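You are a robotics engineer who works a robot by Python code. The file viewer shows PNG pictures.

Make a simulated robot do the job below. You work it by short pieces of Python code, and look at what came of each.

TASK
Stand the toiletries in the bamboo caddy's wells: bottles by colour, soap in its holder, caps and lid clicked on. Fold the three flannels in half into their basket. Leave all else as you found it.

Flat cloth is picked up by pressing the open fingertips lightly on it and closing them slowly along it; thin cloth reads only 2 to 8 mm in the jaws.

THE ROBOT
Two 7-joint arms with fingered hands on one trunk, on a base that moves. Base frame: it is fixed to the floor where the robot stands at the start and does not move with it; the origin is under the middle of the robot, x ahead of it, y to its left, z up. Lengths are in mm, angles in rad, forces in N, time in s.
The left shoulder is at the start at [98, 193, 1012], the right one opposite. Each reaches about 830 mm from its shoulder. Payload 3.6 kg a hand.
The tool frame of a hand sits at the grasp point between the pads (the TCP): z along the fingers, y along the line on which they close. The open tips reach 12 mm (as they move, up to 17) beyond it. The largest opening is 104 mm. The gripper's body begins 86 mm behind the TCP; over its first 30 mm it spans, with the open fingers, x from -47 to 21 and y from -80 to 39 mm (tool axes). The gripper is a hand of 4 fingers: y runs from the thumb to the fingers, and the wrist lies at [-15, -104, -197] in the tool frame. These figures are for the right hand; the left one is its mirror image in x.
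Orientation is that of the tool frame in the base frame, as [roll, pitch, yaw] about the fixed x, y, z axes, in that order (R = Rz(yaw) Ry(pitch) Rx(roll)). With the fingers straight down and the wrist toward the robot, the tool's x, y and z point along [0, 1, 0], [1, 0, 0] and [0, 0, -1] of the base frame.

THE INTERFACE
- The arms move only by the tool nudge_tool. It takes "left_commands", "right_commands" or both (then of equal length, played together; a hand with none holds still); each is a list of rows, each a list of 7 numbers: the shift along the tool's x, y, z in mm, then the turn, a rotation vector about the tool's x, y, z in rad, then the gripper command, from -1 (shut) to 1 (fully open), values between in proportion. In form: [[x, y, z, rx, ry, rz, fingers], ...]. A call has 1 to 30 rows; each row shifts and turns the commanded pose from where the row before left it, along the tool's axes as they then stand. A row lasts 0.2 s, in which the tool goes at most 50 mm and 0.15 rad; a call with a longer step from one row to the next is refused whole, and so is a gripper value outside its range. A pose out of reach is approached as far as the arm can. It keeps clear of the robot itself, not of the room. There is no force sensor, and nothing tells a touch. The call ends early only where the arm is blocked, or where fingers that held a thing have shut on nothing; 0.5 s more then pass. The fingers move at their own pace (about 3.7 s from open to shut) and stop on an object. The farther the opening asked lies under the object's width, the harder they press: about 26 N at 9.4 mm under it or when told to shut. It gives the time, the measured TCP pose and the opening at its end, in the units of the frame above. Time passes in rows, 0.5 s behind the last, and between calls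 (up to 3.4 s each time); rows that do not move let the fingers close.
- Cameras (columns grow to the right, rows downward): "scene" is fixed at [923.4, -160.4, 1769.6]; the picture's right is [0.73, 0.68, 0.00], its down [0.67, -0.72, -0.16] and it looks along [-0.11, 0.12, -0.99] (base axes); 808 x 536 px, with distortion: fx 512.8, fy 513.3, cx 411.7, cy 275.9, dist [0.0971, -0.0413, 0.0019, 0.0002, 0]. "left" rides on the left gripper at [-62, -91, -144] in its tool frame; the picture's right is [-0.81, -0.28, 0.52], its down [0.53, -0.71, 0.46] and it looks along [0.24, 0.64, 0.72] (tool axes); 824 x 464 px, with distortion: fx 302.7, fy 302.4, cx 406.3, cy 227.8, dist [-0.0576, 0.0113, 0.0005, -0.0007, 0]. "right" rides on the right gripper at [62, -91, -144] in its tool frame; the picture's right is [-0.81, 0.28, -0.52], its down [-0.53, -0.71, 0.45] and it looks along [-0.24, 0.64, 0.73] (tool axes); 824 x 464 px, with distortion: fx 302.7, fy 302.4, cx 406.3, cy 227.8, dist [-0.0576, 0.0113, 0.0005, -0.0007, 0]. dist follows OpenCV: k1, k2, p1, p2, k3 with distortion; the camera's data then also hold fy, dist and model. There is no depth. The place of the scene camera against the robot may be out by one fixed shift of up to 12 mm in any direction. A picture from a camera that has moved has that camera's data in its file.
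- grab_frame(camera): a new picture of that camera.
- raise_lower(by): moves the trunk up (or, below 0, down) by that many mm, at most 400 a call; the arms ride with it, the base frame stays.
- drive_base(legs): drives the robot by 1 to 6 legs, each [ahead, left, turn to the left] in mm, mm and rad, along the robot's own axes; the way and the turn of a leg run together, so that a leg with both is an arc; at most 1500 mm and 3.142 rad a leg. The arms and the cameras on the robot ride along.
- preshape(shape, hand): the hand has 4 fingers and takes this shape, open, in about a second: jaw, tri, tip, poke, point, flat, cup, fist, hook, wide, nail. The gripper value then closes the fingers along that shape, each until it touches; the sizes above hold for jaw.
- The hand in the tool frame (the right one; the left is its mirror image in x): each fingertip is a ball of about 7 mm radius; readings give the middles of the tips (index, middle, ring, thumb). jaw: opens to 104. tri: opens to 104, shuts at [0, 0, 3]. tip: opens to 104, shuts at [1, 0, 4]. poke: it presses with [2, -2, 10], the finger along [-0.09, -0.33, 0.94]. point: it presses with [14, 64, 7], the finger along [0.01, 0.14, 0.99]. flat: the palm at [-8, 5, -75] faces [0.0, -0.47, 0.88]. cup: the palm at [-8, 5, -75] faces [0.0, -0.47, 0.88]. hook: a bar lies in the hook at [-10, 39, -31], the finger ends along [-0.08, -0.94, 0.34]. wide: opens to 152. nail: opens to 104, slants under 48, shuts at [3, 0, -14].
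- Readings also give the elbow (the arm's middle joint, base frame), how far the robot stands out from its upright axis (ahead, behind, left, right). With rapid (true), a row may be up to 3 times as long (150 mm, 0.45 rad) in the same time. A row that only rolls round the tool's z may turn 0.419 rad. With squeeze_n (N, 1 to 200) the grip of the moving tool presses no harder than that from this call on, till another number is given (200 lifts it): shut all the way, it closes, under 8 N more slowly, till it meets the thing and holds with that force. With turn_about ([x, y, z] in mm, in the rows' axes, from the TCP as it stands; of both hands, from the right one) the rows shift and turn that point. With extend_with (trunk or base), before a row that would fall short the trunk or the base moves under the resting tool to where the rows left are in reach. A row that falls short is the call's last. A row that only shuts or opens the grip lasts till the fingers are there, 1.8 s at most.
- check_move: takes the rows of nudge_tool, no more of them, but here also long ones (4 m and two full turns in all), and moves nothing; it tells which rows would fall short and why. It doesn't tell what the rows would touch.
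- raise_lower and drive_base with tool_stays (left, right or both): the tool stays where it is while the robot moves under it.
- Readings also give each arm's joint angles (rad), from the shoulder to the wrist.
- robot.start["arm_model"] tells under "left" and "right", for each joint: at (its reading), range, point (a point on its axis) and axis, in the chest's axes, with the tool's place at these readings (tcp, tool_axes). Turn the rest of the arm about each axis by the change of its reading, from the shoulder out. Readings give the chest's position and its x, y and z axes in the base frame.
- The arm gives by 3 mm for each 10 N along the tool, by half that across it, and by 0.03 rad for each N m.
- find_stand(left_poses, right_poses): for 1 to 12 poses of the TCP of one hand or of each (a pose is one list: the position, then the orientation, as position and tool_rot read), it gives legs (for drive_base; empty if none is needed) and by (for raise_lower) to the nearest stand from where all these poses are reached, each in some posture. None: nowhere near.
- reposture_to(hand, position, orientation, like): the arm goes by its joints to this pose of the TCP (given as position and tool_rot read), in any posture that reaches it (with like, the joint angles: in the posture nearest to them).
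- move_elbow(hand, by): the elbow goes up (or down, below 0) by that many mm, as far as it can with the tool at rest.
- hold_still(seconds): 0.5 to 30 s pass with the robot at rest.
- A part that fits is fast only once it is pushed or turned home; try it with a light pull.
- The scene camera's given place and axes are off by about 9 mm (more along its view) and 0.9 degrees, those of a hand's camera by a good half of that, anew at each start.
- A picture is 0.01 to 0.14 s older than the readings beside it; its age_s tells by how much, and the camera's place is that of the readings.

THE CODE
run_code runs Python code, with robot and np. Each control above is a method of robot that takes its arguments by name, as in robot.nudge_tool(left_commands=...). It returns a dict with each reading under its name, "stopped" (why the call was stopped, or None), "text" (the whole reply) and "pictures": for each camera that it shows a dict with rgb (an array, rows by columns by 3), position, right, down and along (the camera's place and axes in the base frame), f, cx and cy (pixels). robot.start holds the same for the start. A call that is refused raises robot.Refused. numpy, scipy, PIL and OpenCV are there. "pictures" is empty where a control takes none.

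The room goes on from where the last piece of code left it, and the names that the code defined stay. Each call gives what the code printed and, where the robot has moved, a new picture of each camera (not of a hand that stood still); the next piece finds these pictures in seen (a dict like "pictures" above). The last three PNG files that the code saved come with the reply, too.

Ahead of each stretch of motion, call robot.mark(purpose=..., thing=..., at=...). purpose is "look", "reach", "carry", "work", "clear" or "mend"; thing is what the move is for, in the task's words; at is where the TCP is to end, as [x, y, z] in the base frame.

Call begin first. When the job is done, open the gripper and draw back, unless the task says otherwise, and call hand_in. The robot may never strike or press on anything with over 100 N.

Request:
begin()

```text
The code runs in /workdir/runs/start0.
time: 0.0
left_position: [558.0, 164.4, 970.3]
left_tool_rot: [3.142, 0.0, 1.571]
left_grip_width: 103.7
left_shape: jaw
left_fingertips: [[-5.2, 58.4, 2.7], [11.3, 59.1, 4.2], [27.9, 60.6, 0.0], [0.2, -59.2, 1.6]]
left_joint angles: [2.302, 0.838, -1.148, 1.939, 1.222, -1.684, 1.002]
left_elbow: [325.0, 407.0, 1042.0]
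right_position: [459.6, -182.9, 939.7]
right_tool_rot: [3.14, 0.0, 1.567]
right_grip_width: 103.7
right_shape: jaw
right_fingertips: [[5.7, 58.0, 2.8], [-11.3, 58.6, 4.0], [-28.3, 59.2, -0.4], [0.3, -58.5, 1.7]]
right_joint angles: [2.229, 1.063, -1.066, 2.353, -1.833, 1.73, -1.946]
right_elbow: [272.0, -453.0, 1028.0]
trunk travel left (down, up): [-240.0, 297.0]
robot x, y, heading: [-1.3, 0.9, 0.002]
stands out: [630.0, 290.0, 480.0, 520.0]
chest position: [82.4, 0.0, 1024.3]
chest axes: [[0.7955, 0.0, -0.6059], [0.0, 1.0, 0.0], [0.6059, 0.0, 0.7955]]
at 0 s; pictures: scene, right, left
```

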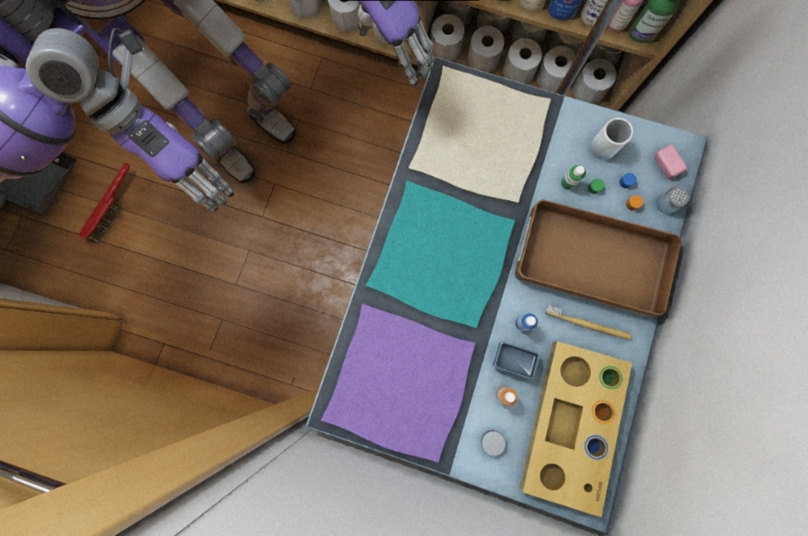

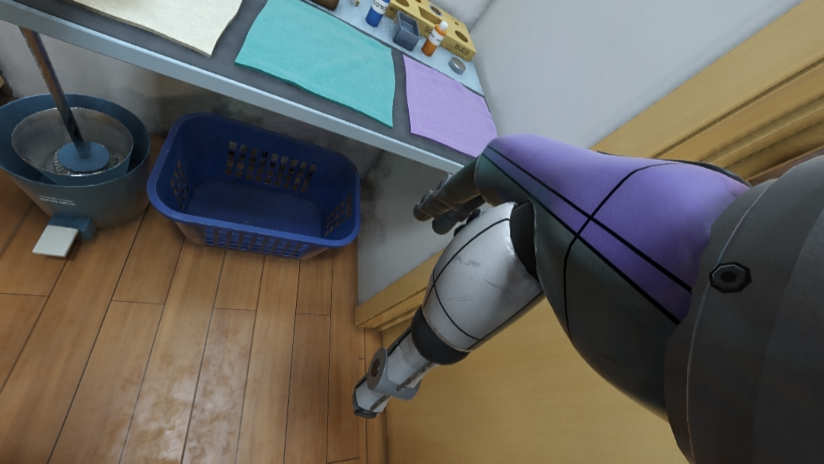

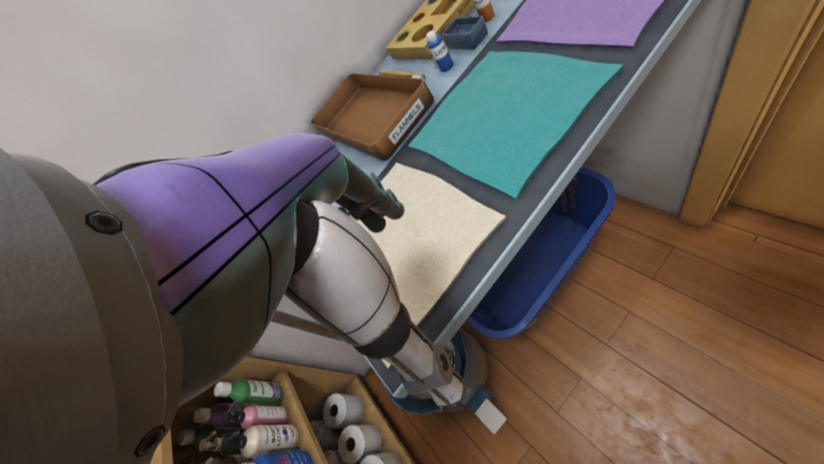

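```python
import numpy as np, cv2, json
from PIL import Image
print(robot.start.keys())
for k,v in robot.start.items():
    if k not in('pictures',): print(k, v)
for c,p in robot.start['pictures'].items():
    print(c,{k:(v if k!='rgb' else v.shape) for k,v in p.items()})
print([m for m in dir(robot) if not m.startswith('_')])
im=robot.start['pictures']['scene']['rgb']
Image.fromarray(im[90:320,500:730]).resize((1150,1150),Image.LANCZOS).save('a.png')
Image.fromarray(im[290:536,440:686]).resize((1230,1230),Image.LANCZOS).save('b.png')
```

```text
dict_keys(['stopped', 'text', 'time', 'left_position', 'left_tool_rot', 'left_grip_width', 'left_shape', 'left_fingertips', 'left_joint angles', 'left_elbow', 'right_position', 'right_tool_rot', 'right_grip_width', 'right_shape', 'right_fingertips', 'right_joint angles', 'right_elbow', 'trunk travel left (down, up)', 'robot x, y, heading', 'stands out', 'chest position', 'chest axes', 'pictures', 'arm_model'])
stopped None
text time: 0.0
left_position: [558.0, 164.4, 970.3]
left_tool_rot: [3.142, 0.0, 1.571]
left_grip_width: 103.7
left_shape: jaw
left_fingertips: [[-5.2, 58.4, 2.7], [11.3, 59.1, 4.2], [27.9, 60.6, 0.0], [0.2, -59.2, 1.6]]
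left_joint angles: [2.302, 0.838, -1.148, 1.939, 1.222, -1.684, 1.002]
left_elbow: [325.0, 407.0, 1042.0]
right_position: [459.6, -182.9, 939.7]
right_tool_rot: [3.14, 0.0, 1.567]
right_grip_width: 103.7
right_shape: jaw
right_fingertips: [[5.7, 58.0, 2.8], [-11.3, 58.6, 4.0], [-28.3, 59.2, -0.4], [0.3, -58.5, 1.7]]
right_joint angles: [2.229, 1.063, -1.066, 2.353, -1.833, 1.73, -1.946]
right_elbow: [272.0, -453.0, 1028.0]
trunk travel left (down, up): [-240.0, 297.0]
robot x, y, heading: [-1.3, 0.9, 0.002]
stands out: [630.0, 290.0, 480.0, 520.0]
chest position: [82.4, 0.0, 1024.3]
chest axes: [[0.7955, 0.0, -0.6059], [0.0, 1.0, 0.0], [0.6059, 0.0, 0.7955]]
time 0.0
left_position [558.0, 164.4, 970.3]
left_tool_rot [3.142, 0.0, 1.571]
left_grip_width 103.7
left_shape jaw
left_fingertips [[-5.2, 58.4, 2.7], [11.3, 59.1, 4.2], [27.9, 60.6, 0.0], [0.2, -59.2, 1.6]]
left_joint angles [2.302, 0.838, -1.148, 1.939, 1.222, -1.684, 1.002]
left_elbow [325.0, 407.0, 1042.0]
right_position [459.6, -182.9, 939.7]
right_tool_rot [3.14, 0.0, 1.567]
right_grip_width 103.7
right_shape jaw
right_fingertips [[5.7, 58.0, 2.8], [-11.3, 58.6, 4.0], [-28.3, 59.2, -0.4], [0.3, -58.5, 1.7]]
right_joint angles [2.229, 1.063, -1.066, 2.353, -1.833, 1.73, -1.946]
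right_elbow [272.0, -453.0, 1028.0]
trunk travel left (down, up) [-240.0, 297.0]
robot x, y, heading [-1.3, 0.9, 0.002]
stands out [630.0, 290.0, 480.0, 520.0]
chest position [82.4, 0.0, 1024.3]
chest axes [[0.7955, 0.0, -0.6059], [0.0, 1.0, 0.0], [0.6059, 0.0, 0.7955]]
arm_model {'left': {'at': [2.30191, 0.83793, -1.14825, 1.93941, 1.22138, -1.68407, 1.00164], 'range': [[-1.15192, 2.96706], [-0.40143, 2.56563], [-2.56563, 2.56563], [0.03491, 2.51327], [-2.86234, 2.86234], [-2.00713, 2.00713], [-3.00197, 3.00197]], 'point': [[20.0, 124.6, 0.0], [20.0, 192.6, 0.0], [66.6, 262.2, 41.8], [182.1, 406.7, 161.5], [201.4, 343.4, 231.9], [208.4, 179.5, 338.9], [261.4, 179.5, 324.0]], 'axis': [[0.0, -1.0, 0.0], [-0.6677, 0.0, 0.7444], [-0.498, -0.7433, -0.4467], [0.8359, -0.2744, -0.4754], [-0.0359, 0.8369, -0.5461], [-0.2285, -0.5389, -0.8108], [-0.9626, 0.0005, 0.271]], 'slides': [False, False, False, False, False, False, False], 'tcp': [411.0, 164.4, 245.2], 'tool_axes': [[0.0005, 1.0, 0.0], [0.7957, -0.0004, 0.6057], [0.6057, -0.0003, -0.7957]]}, 'right': {'at': [2.22913, 1.06221, -1.06675, 2.3527, -1.83207, 1.7291, -1.94657], 'range': [[-1.15192, 2.96706], [-0.40143, 2.56563], [-2.56563, 2.56563], [0.03491, 2.51327], [-2.86234, 2.86234], [-2.00713, 2.00713], [-3.00197, 3.00197]], 'point': [[20.0, -124.6, 0.0], [20.0, -192.6, 0.0], [56.1, -274.4, 27.9], [149.2, -452.7, 117.7], [158.7, -377.4, 177.6], [148.6, -197.6, 254.6], [201.6, -197.7, 239.8]], 'axis': [[0.0, -1.0, 0.0], [0.6118, 0.0, -0.791], [0.3852, -0.8734, 0.2979], [-0.8694, -0.2352, 0.4345], [-0.0518, 0.918, 0.3932], [-0.25, 0.3693, -0.8951], [0.9629, -0.0018, -0.2697]], 'slides': [False, False, False, False, False, False, False], 'tcp': [351.3, -182.9, 161.2], 'tool_axes': [[0.0023, 1.0, 0.0018], [0.7949, -0.003, 0.6067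], [0.6067, 0.0, -0.7949]]}}
scene {'position': array([ 923.4, -160.4, 1769.6]), 'right': array([0.7331, 0.6801, 0.    ]), 'down': array([ 0.6711, -0.7233, -0.1625]), 'along': array([-0.1105,  0.1192, -0.9867]), 'f': 512.8, 'cx': 411.7, 'cy': 275.9, 'fy': 513.3, 'dist': array([ 0.0971, -0.0413,  0.0019,  0.0002,  0.    ]), 'model': 'radial', 'age_s': 0.098, 'rgb': (536, 808, 3)}
right {'position': array([ 369.4, -119.5, 1082.5]), 'right': array([ 0.2715, -0.8122,  0.5164]), 'down': array([-0.7158, -0.5291, -0.4557]), 'along': array([ 0.6434, -0.2459, -0.725 ]), 'f': 302.7, 'cx': 406.3, 'cy': 227.8, 'fy': 302.4, 'dist': array([-0.0576,  0.0113,  0.0005, -0.0007,  0.    ]), 'model': 'radial', 'age_s': 0.094, 'rgb': (464, 824, 3)}
left {'position': array([ 466.6,  101.9, 1113.8]), 'right': array([-0.2774, -0.8096, -0.5173]), 'down': array([-0.7129,  0.5344, -0.4541]), 'along': array([ 0.6441,  0.2428, -0.7254]), 'f': 302.7, 'cx': 406.3, 'cy': 227.8, 'fy': 302.4, 'dist': array([-0.0576,  0.0113,  0.0005, -0.0007,  0.    ]), 'model': 'radial', 'age_s': 0.084, 'rgb': (464, 824, 3)}
['Refused', 'start']
at 0 s; pictures: a.png, b.png
```

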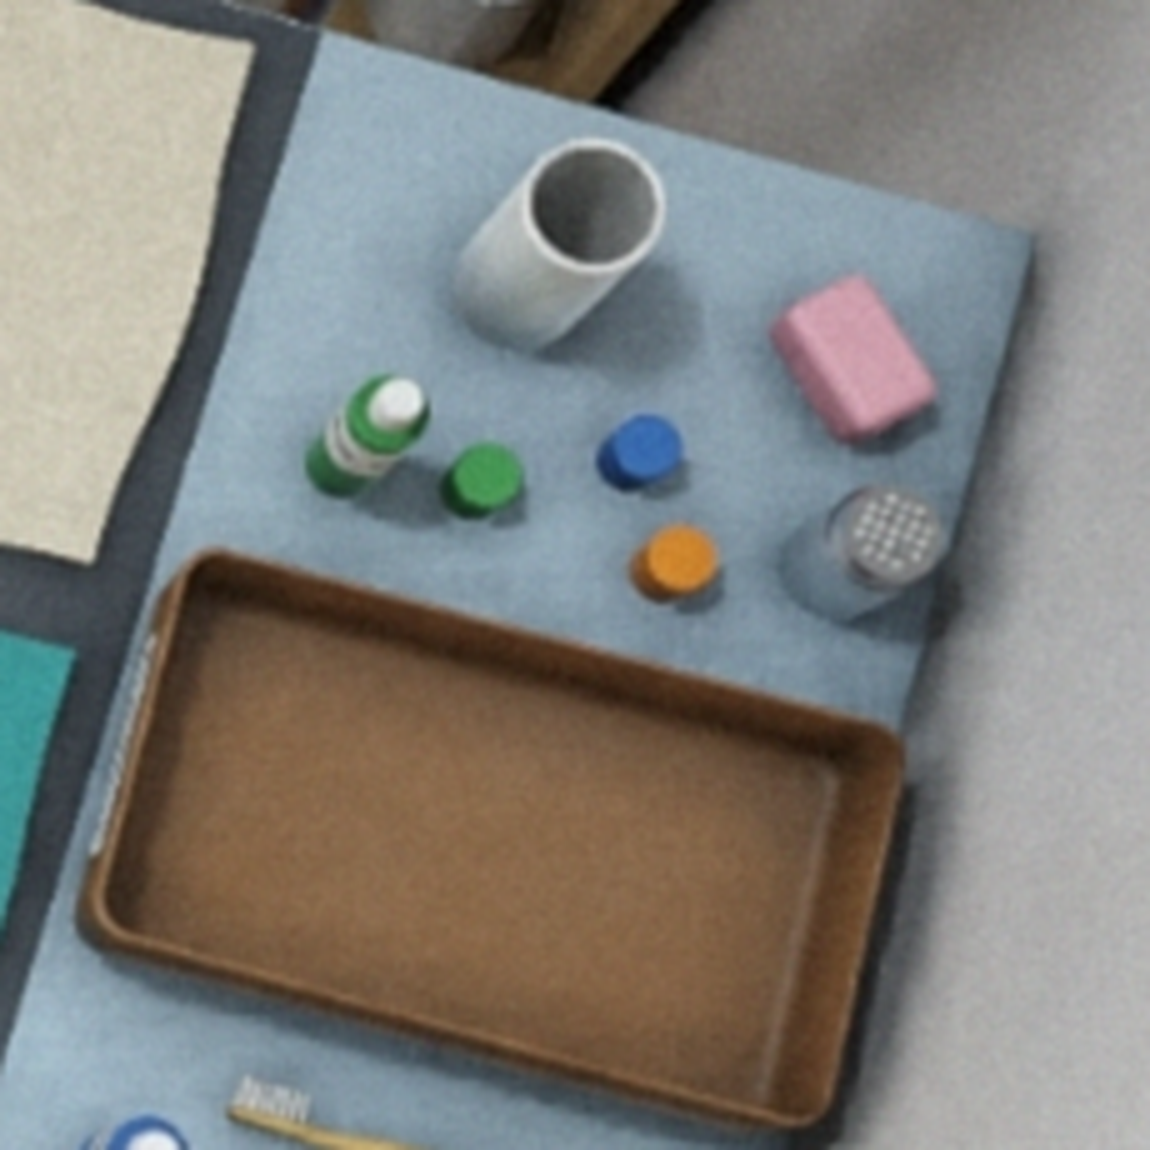

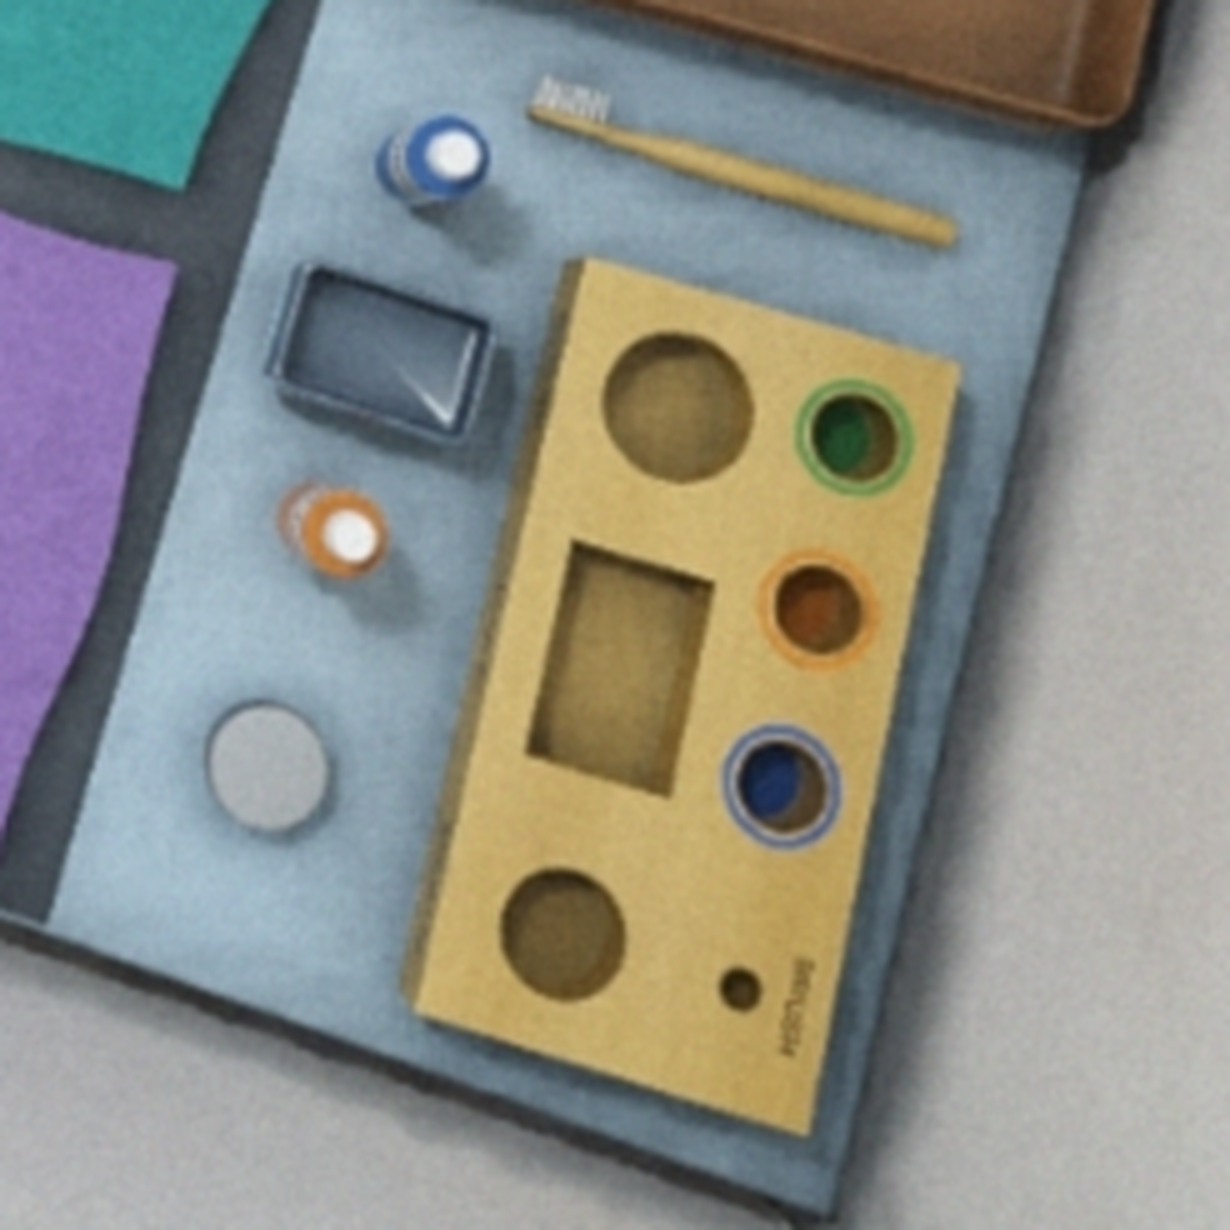

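```python
from scipy.spatial.transform import Rotation as Rot
from scipy.optimize import least_squares
def Kd(p):
    K=np.array([[p['f'],0,p['cx']],[0,p.get('fy',p['f']),p['cy']],[0,0,1.]])
    return K,np.array(p['dist'],float)
def Rc(p):
    R=np.array([p['right'],p['down'],p['along']],float).T
    u,s,vt=np.linalg.svd(R); return u@vt
def ray(p,uv):
    K,d=Kd(p)
    n=cv2.undistortPointsIter(np.array(uv,float).reshape(-1,1,2),K,d,None,None,(cv2.TERM_CRITERIA_COUNT|cv2.TERM_CRITERIA_EPS,50,1e-10)).reshape(-1,2)
    v=np.c_[n,np.ones(len(n))]@Rc(p).T
    v/=np.linalg.norm(v,axis=1)[:,None]
    return v if np.ndim(uv)>1 else v[0]
def onz(p,uv,z):
    v=ray(p,uv); o=np.array(p['position'],float)
    if v.ndim==1: return o+v*(z-o[2])/v[2]
    return o+v*((z-o[2])/v[:,2])[:,None]
def proj(p,X):
    K,d=Kd(p); X=np.array(X,float)
    c=(X.reshape(-1,3)-np.array(p['position']))@Rc(p)
    uv,_=cv2.projectPoints(c,np.zeros(3),np.zeros(3),K,d)
    uv=uv.reshape(-1,2)
    return uv if X.ndim>1 else uv[0]
def tri(obs):
    A=np.zeros((3,3));b=np.zeros(3)
    for p,uv in obs:
        v=ray(p,uv);M=np.eye(3)-np.outer(v,v);A+=M;b+=M@np.array(p['position'])
    X=np.linalg.solve(A,b)
    return X,[np.round(proj(p,X)-np.array(uv),1) for p,uv in obs]
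def crop(p,x0,y0,x1,y1,s,name,grid=20,pts=None,gain=1.0):
    im=p['rgb'] if isinstance(p,dict) else p
    c=im[y0:y1,x0:x1]
    c=np.clip(c.astype(float)*gain,0,255).astype(np.uint8)
    c=cv2.resize(c,None,fx=s,fy=s,interpolation=cv2.INTER_CUBIC).copy()
    if grid:
        for x in range((x0//grid+1)*grid,x1,grid):
            X=int((x-x0+.5)*s); cv2.line(c,(X,0),(X,8),(255,255,0),1); cv2.putText(c,str(x),(X-12,20),0,.4,(255,255,0),1)
        for y in range((y0//grid+1)*grid,y1,grid):
            Y=int((y-y0+.5)*s); cv2.line(c,(0,Y),(8,Y),(255,255,0),1); cv2.putText(c,str(y),(10,Y+4),0,.4,(255,255,0),1)
    if pts is not None:
        for q in pts:
            cv2.circle(c,(int(round((q[0]-x0+.5)*s-.5)),int(round((q[1]-y0+.5)*s-.5))),1,(255,0,0),-1)
    Image.fromarray(c).save(name)
np.set_printoptions(precision=2,suppress=True,linewidth=160)
P0=robot.start['pictures']
crop(P0['right'],200,0,520,170,4,'a.png')
crop(P0['left'],300,0,680,240,4,'b.png')
crop(P0['scene'],300,50,580,480,3,'c.png')
```

```text
at 0 s; pictures: a.png, b.png, c.png
```

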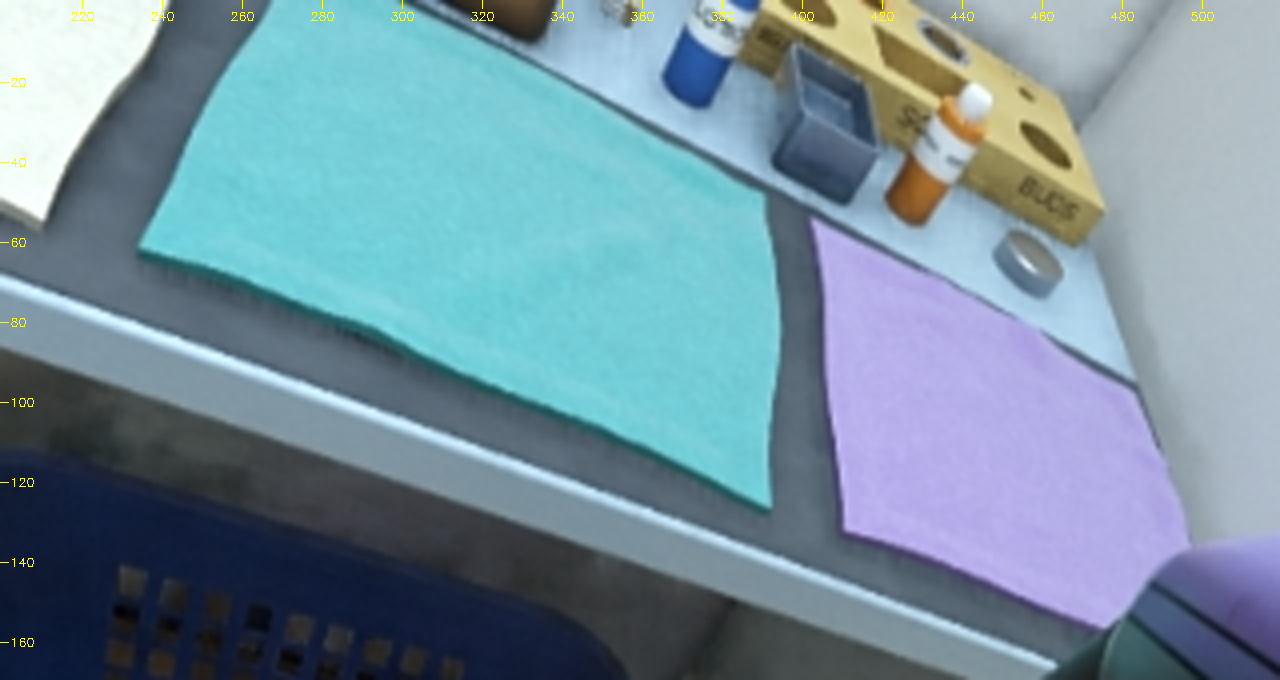

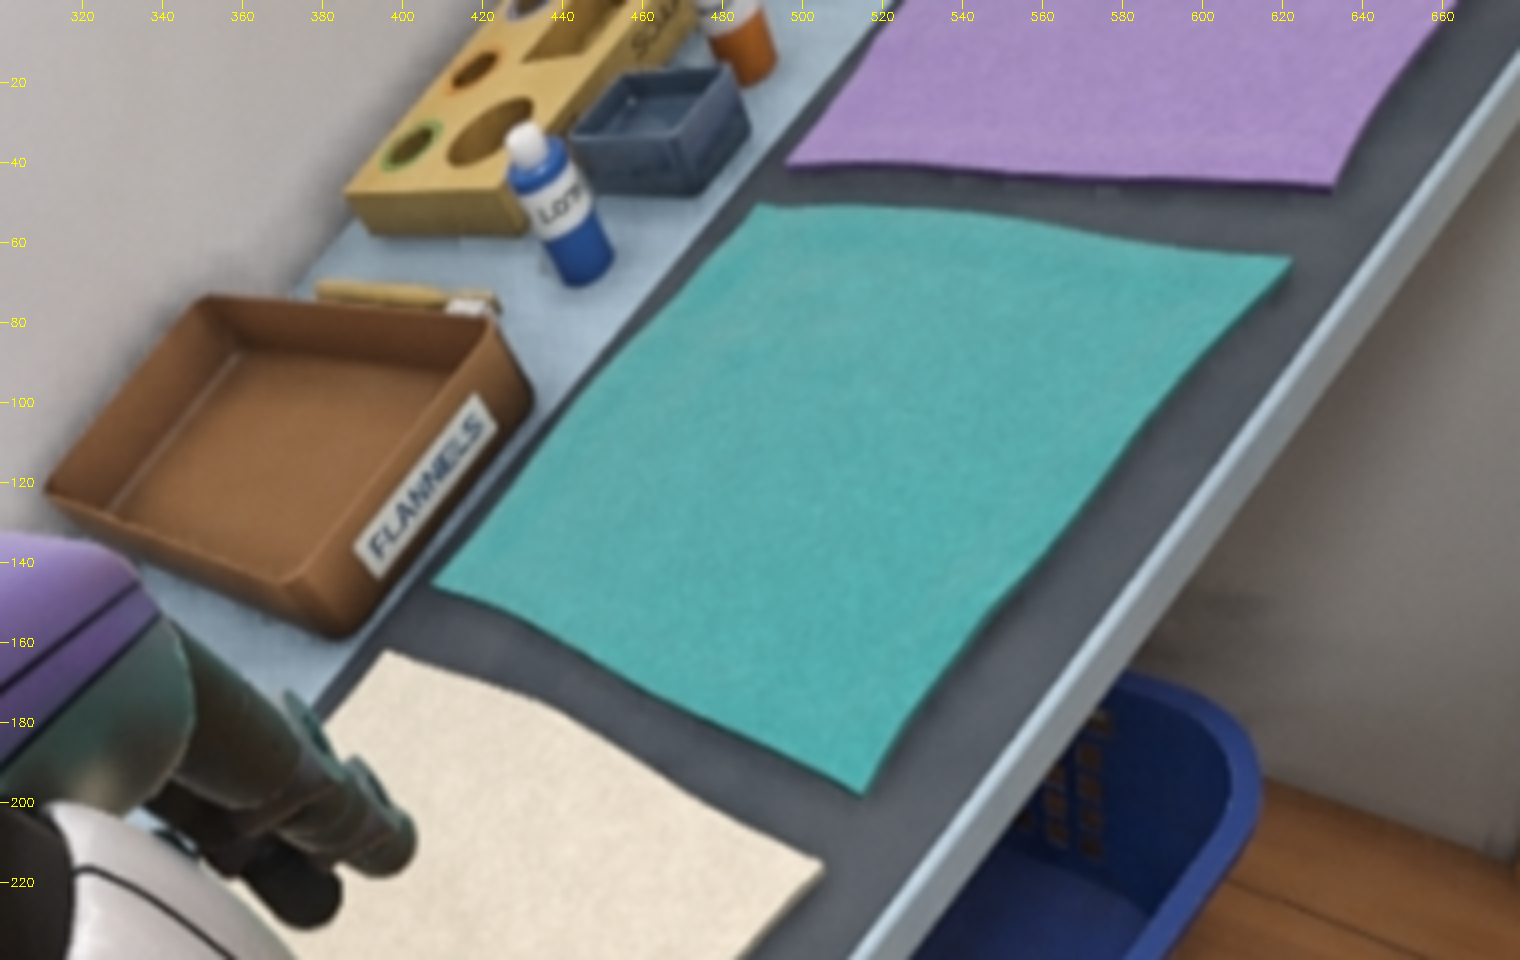

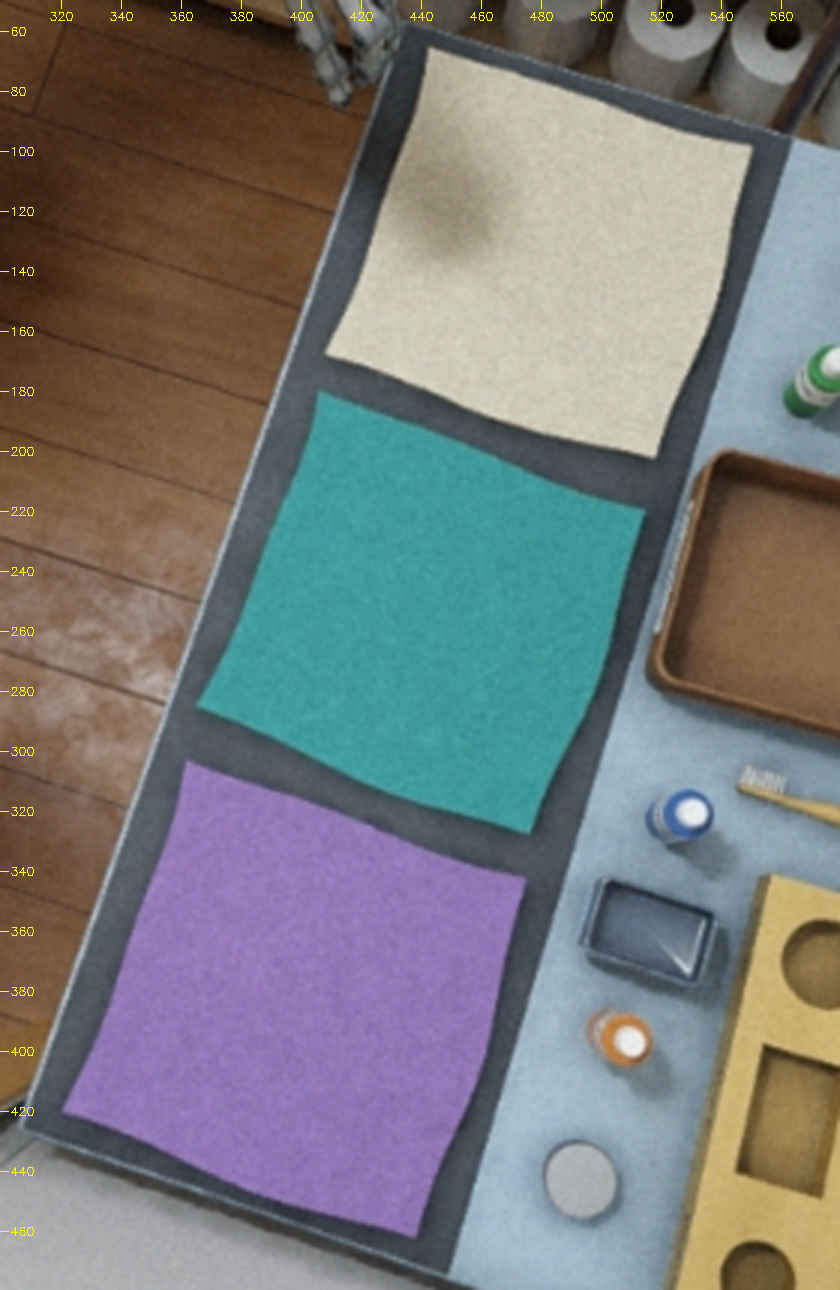

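```python
def U(x0,y0,s): return lambda X,Y:(x0+(X+.5)/s-.5,y0+(Y+.5)/s-.5)
r=U(200,0,4);l=U(300,0,4);s=U(300,50,3)
S,Lc,Rr=P0['scene'],P0['left'],P0['right']
obs0={
'teal_nl':[(S,s(318,391)),(Lc,l(863,794)),(Rr,r(139,247))],
'teal_nr':[(S,s(196,707)),(Lc,l(1293,258)),(Rr,r(771,508))],
'teal_fr':[(S,s(530,833)),(Lc,l(757,203)),(Rr,r(765,196))],
'teal_fl':[(S,s(645,510)),(Lc,l(432,583))],
'cream_nr':[(S,s(325,354)),(Lc,l(824,862)),(Rr,r(46,221))],
'cream_fr':[(S,s(656,458)),(Lc,l(385,650))],
'purp_nl':[(S,s(187,760)),(Lc,l(1333,185)),(Rr,r(845,529))],
'purp_fl':[(S,s(526,879)),(Lc,l(785,163)),(Rr,r(811,216))],
'purp_fr':[(S,s(416,1237)),(Rr,r(1135,390))],
'orange_top':[(S,s(629,1041)),(Rr,r(977,92))],
'blue_top':[(S,s(693,812)),(Lc,l(523,131))],
}
for k,o in obs0.items():
    print(k,*tri(o), tri(o[1:])[0] if len(o)==3 else '')
```

```text
teal_nl [679.92  72.3  815.75] [array([-4.4,  4.6]), array([-5.9,  1.5]), array([-4.9, -4. ])] [678.51  65.63 815.19]
teal_nr [ 761.74 -127.1   815.2 ] [array([-4.4,  2.6]), array([-3.8,  1.2]), array([-3.1, -2.7])] [ 762.77 -132.85  813.14]
teal_fr [968.12 -46.62 814.89] [array([-5.1,  4.3]), array([-3.,  1.]), array([-3. , -2.8])] [972.08 -53.27 811.53]
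teal_fl [885.62 157.67 816.28] [array([-4.1,  3.6]), array([-5.9,  1.7])] 
cream_nr [666.85  92.74 815.74] [array([-4.5,  5.1]), array([-6.3,  1.9]), array([-5.3, -4.6])] [665.54  85.58 815.06]
cream_fr [868.64 188.06 815.55] [array([-4.1,  3.8]), array([-6. ,  1.8])] 
purp_nl [ 780.13 -155.07  814.23] [array([-4.6,  2.5]), array([-3.8,  0.7]), array([-3.4, -2.3])] [ 781.32 -161.14  812.14]
purp_fl [984.66 -68.64 813.15] [array([-5.,  4.]), array([-3.1,  0.7]), array([-3. , -2.3])] [987.12 -75.08 810.67]
purp_fr [1074.64 -264.44  813.93] [array([-3.8,  3.1]), array([-2.8, -2.4])] 
orange_top [1083.74  -99.71  876.25] [array([-3.3,  3.6]), array([-2.9, -2.9])] 
blue_top [1024.2    20.63  878.93] [array([-4.7,  2.9]), array([-5.3,  1.9])]
at 0 s; pictures: none, as the robot has not moved
```

```python
S=P0['scene']
ZT=812
for n,uv in dict(nl=(434,58.5),nr=(306.5,425.5),fr=(607,533),fl=(706.5,136.5)).items():
    print(n,onz(S,uv,ZT))
def ortho(p,z,o,th,u0,u1,v0,v1,res,name=None,grid=50):
    # picture up = +u (depth), picture left = +v
    eu=np.array([np.cos(th),np.sin(th),0]);ev=np.array([-np.sin(th),np.cos(th),0])
    us=np.arange(u1,u0,-res);vs=np.arange(v1,v0,-res)
    V,Uu=np.meshgrid(vs,us)
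    X=np.array([o[0],o[1],z])+Uu[...,None]*eu+V[...,None]*ev
    c=(X.reshape(-1,3)-np.array(p['position']))@Rc(p)
    K,d=Kd(p)
    x=c[:,0]/c[:,2];y=c[:,1]/c[:,2];r2=x*x+y*y
    k=1+d[0]*r2+d[1]*r2**2+d[4]*r2**3
    xd=x*k+2*d[2]*x*y+d[3]*(r2+2*x*x);yd=y*k+d[2]*(r2+2*y*y)+2*d[3]*x*y
    mx=(K[0,0]*xd+K[0,2]);my=(K[1,1]*yd+K[1,2])
    bad=(c[:,2]<=1)|(r2>3.5); mx[bad]=-10;my[bad]=-10
    im=cv2.remap(p['rgb'],mx.reshape(V.shape).astype(np.float32),my.reshape(V.shape).astype(np.float32),cv2.INTER_CUBIC)
    raw=im.copy()
    if grid:
        for u in np.arange(np.ceil(u0/grid)*grid,u1,grid):
            Y=int(round((u1-u)/res)); cv2.putText(im,str(int(u)),(2,Y+4),0,.4,(255,255,0),1)
            for v in np.arange(np.ceil(v0/grid)*grid,v1,grid):
                Xx=int(round((v1-v)/res)); cv2.drawMarker(im,(Xx,Y),(255,0,0),cv2.MARKER_CROSS,5,1)
        for v in np.arange(np.ceil(v0/grid)*grid,v1,grid):
            Xx=int(round((v1-v)/res)); cv2.putText(im,str(int(v)),(Xx-12,12),0,.4,(255,255,0),1)
    if name: Image.fromarray(im).save(name)
    return im if grid else raw
a=onz(S,(434,58.5),ZT);b=onz(S,(306.5,425.5),ZT)
TH=np.arctan2(*( (a-b)[[1,0]] ))-np.pi/2; print(np.degrees(TH)); O=(a+b)/2; print(O)
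ortho(S,ZT,O,TH,-200,650,-550,550,0.8,'a.png')
ortho(S,0,O,TH,-1000,700,-1100,1100,1.8,'b.png',grid=100)
```

```text
nl [548.65 309.22 812.  ]
nr [ 862.21 -370.49  812.  ]
fr [1359.36 -142.81  812.  ]
fl [1046.31  539.56  812.  ]
24.763783050633318
[705.43 -30.63 812.  ]
at 0 s; pictures: a.png, b.png
```

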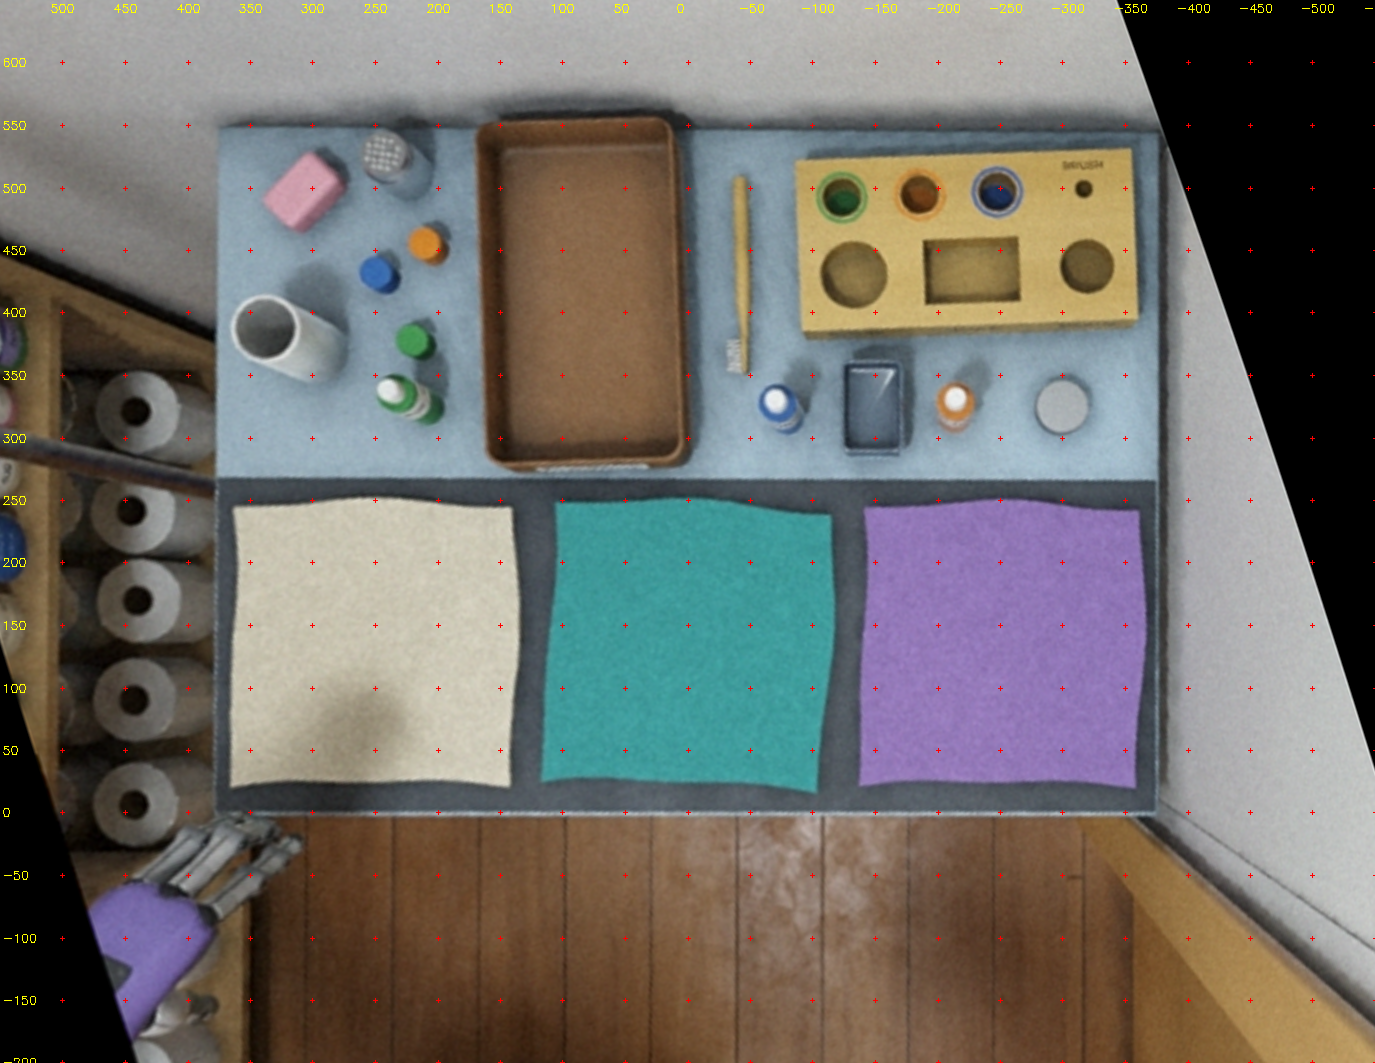

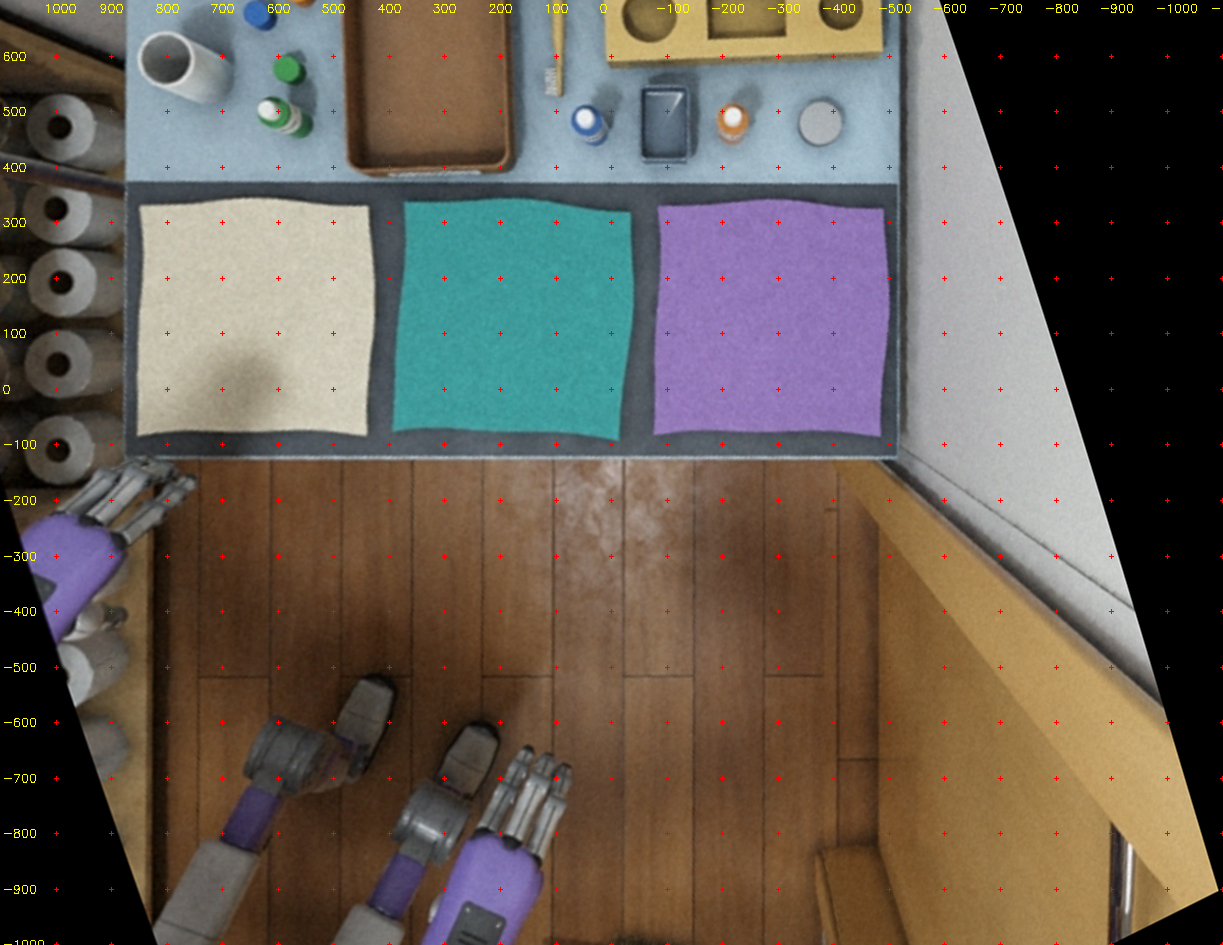

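```python
EU=np.array([np.cos(TH),np.sin(TH),0]);EV=np.array([-np.sin(TH),np.cos(TH),0]);EZ=np.array([0,0,1.])
RT=np.array([EU,EV,EZ]).T
O0=np.array([O[0],O[1],0.])
def T2B(q): return O0+np.array(q,float)@RT.T
def B2T(x): return (np.array(x,float)-O0)@RT
crop(P0['right'],0,0,560,464,2,'a.png',grid=40,gain=1.8)
crop(P0['left'],300,0,824,464,2,'b.png',grid=40,gain=1.5)
crop(P0['scene'],0,0,808,536,2,'c.png',grid=40,gain=1.2)
```

```text
at 0 s; pictures: a.png, b.png, c.png
```

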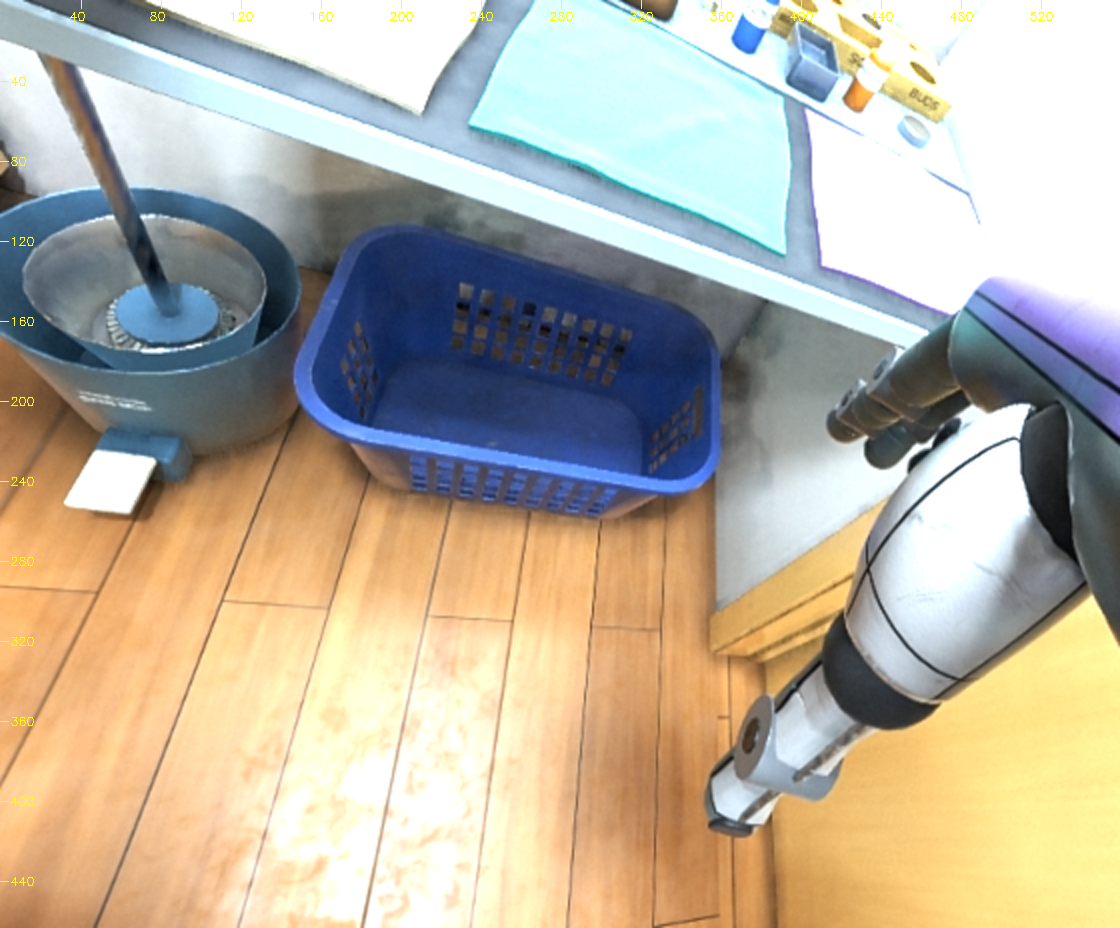

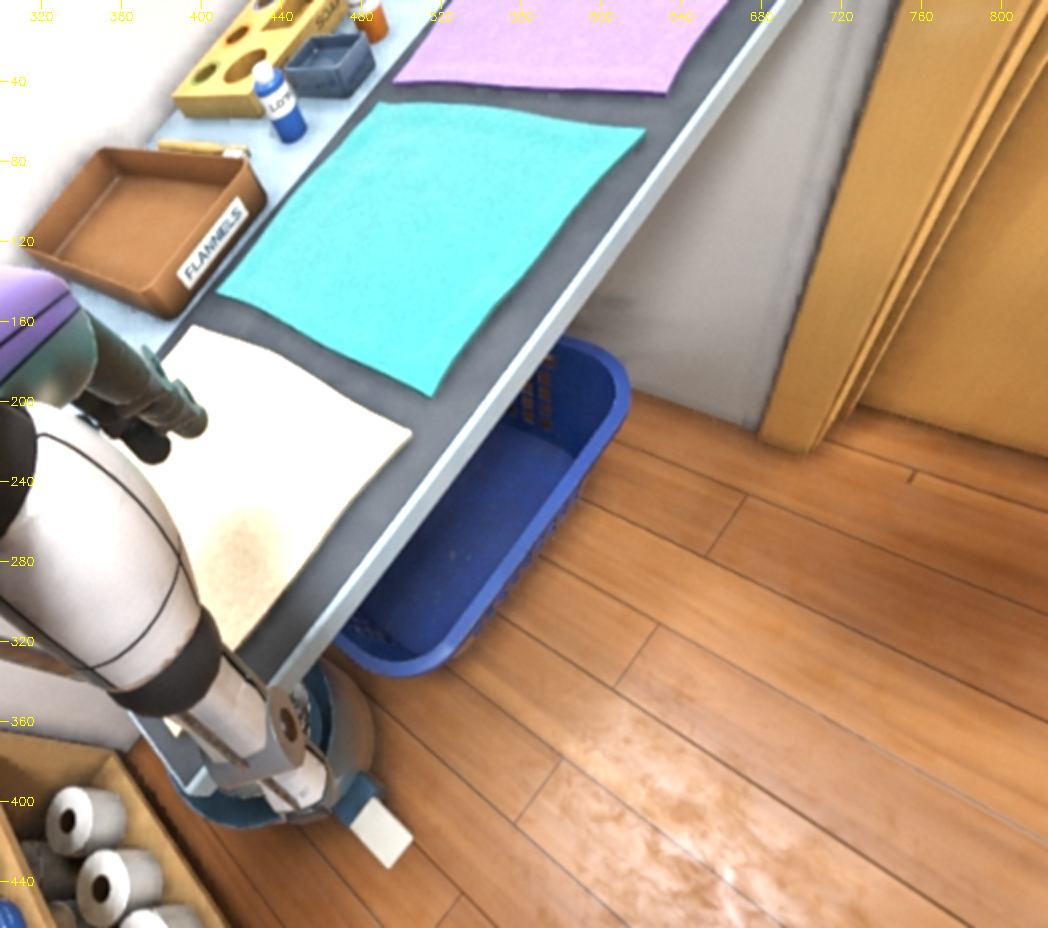

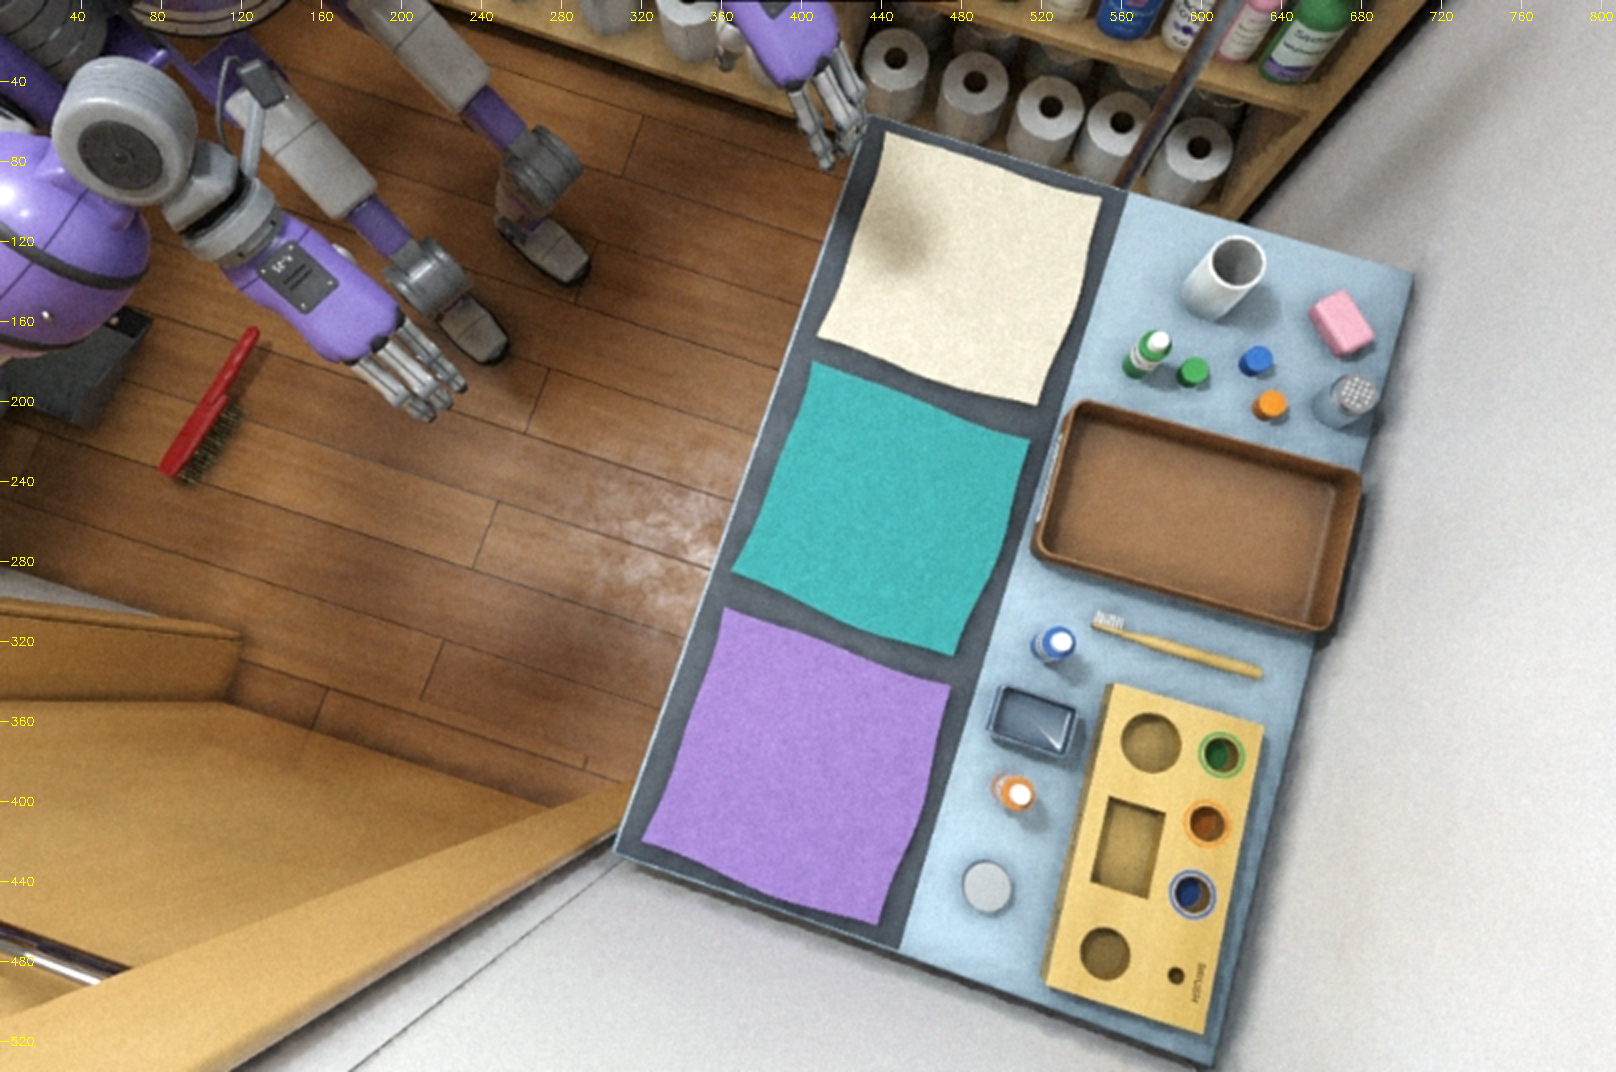

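```python
r=U(0,0,2);l=U(300,0,2);s=U(0,0,2)
for n,p,uv in [('backwall',Rr,r(318,270)),('backwall',Rr,r(30,195)),('backwall L',Lc,l(135,745)),('rightwall',Rr,r(717,500)),('rightwall',Rr,r(716,605)),('rightwall L',Lc,l(640,393)),('rightwall L',Lc,l(755,432)),('frame L',Lc,l(760,440)),('frame L',Lc,l(805,453)),('door L',Lc,l(860,405)),('frame R',Rr,r(712,650)),('door R',Rr,r(765,662)),
  ('basket front',Rr,r(390,487)),('basket front',Rr,r(600,517)),('bucket pedal',Rr,r(100,510)),('shelf',Lc,l(140,760)),('shelf',Lc,l(240,925)),('shelf S',S,s(500,20)),('shelf S',S,s(790,115)),('farframe',S,s(240,637)),('farframe',S,s(228,703)),('brush',S,s(255,330)),('brush',S,s(170,480)),('pan',S,s(150,320))]:
    print(n,B2T(onz(p,uv,0)))
print('corner line',[B2T(tri([(Rr,(470,32)),(Lc,(300,60))])[0])])
# mop pole: planes through both views
def plane(p,a,b):
    n=np.cross(ray(p,a),ray(p,b));n/=np.linalg.norm(n);return n,n@np.array(p['position'])
n1,d1=plane(S,s(1128,187),s(1228,0));n2,d2=plane(Rr,r(170,310),r(55,55))
for z in(100,800,1000,1300):
    xy=np.linalg.solve([n1[:2],n2[:2]],[d1-n1[2]*z,d2-n2[2]*z]);print('mop',B2T([*xy,z]))
print('robot',B2T([0,0,0]))
print('door handle',B2T(onz(S,s(120,970),1000)),B2T(onz(S,s(0,930),1000)))
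```

```text
backwall [551.15 367.34   0.  ]
backwall [552.37 740.99   0.  ]
backwall L [547.84 741.73   0.  ]
rightwall [ 215.18 -417.42    0.  ]
rightwall [ -12.3  -410.57    0.  ]
rightwall L [ 159.13 -397.15    0.  ]
rightwall L [ -20.   -398.73    0.  ]
frame L [ -31.79 -388.32    0.  ]
frame L [ -89.94 -393.      0.  ]
door L [-113.77 -500.08    0.  ]
frame R [ -98.93 -400.56    0.  ]
door R [-119.3  -511.07    0.  ]
basket front [144.1  164.59   0.  ]
basket front [ 140.99 -177.52    0.  ]
bucket pedal [ 52.83 486.12   0.  ]
shelf [515.53 751.22   0.  ]
shelf [159.21 770.2    0.  ]
shelf S [-830.18  833.93   -0.  ]
shelf S [-261.47  828.58    0.  ]
farframe [-835.77 -373.01    0.  ]
farframe [-809.65 -479.38    0.  ]
brush [-1024.67   134.82     0.  ]
brush [-1052.87  -159.83     0.  ]
pan [-1199.21    94.5      0.  ]
corner line [array([-1042.46,   433.48,  1311.2 ])]
mop [293.58 459.78 100.  ]
mop [280.57 459.48 800.  ]
mop [ 276.85  459.4  1000.  ]
mop [ 271.27  459.27 1300.  ]
robot [-627.73  323.31    0.  ]
door handle [-264.32 -512.83 1000.  ] [-351.59 -512.28 1000.  ]
at 0 s; pictures: none, as the robot has not moved
```

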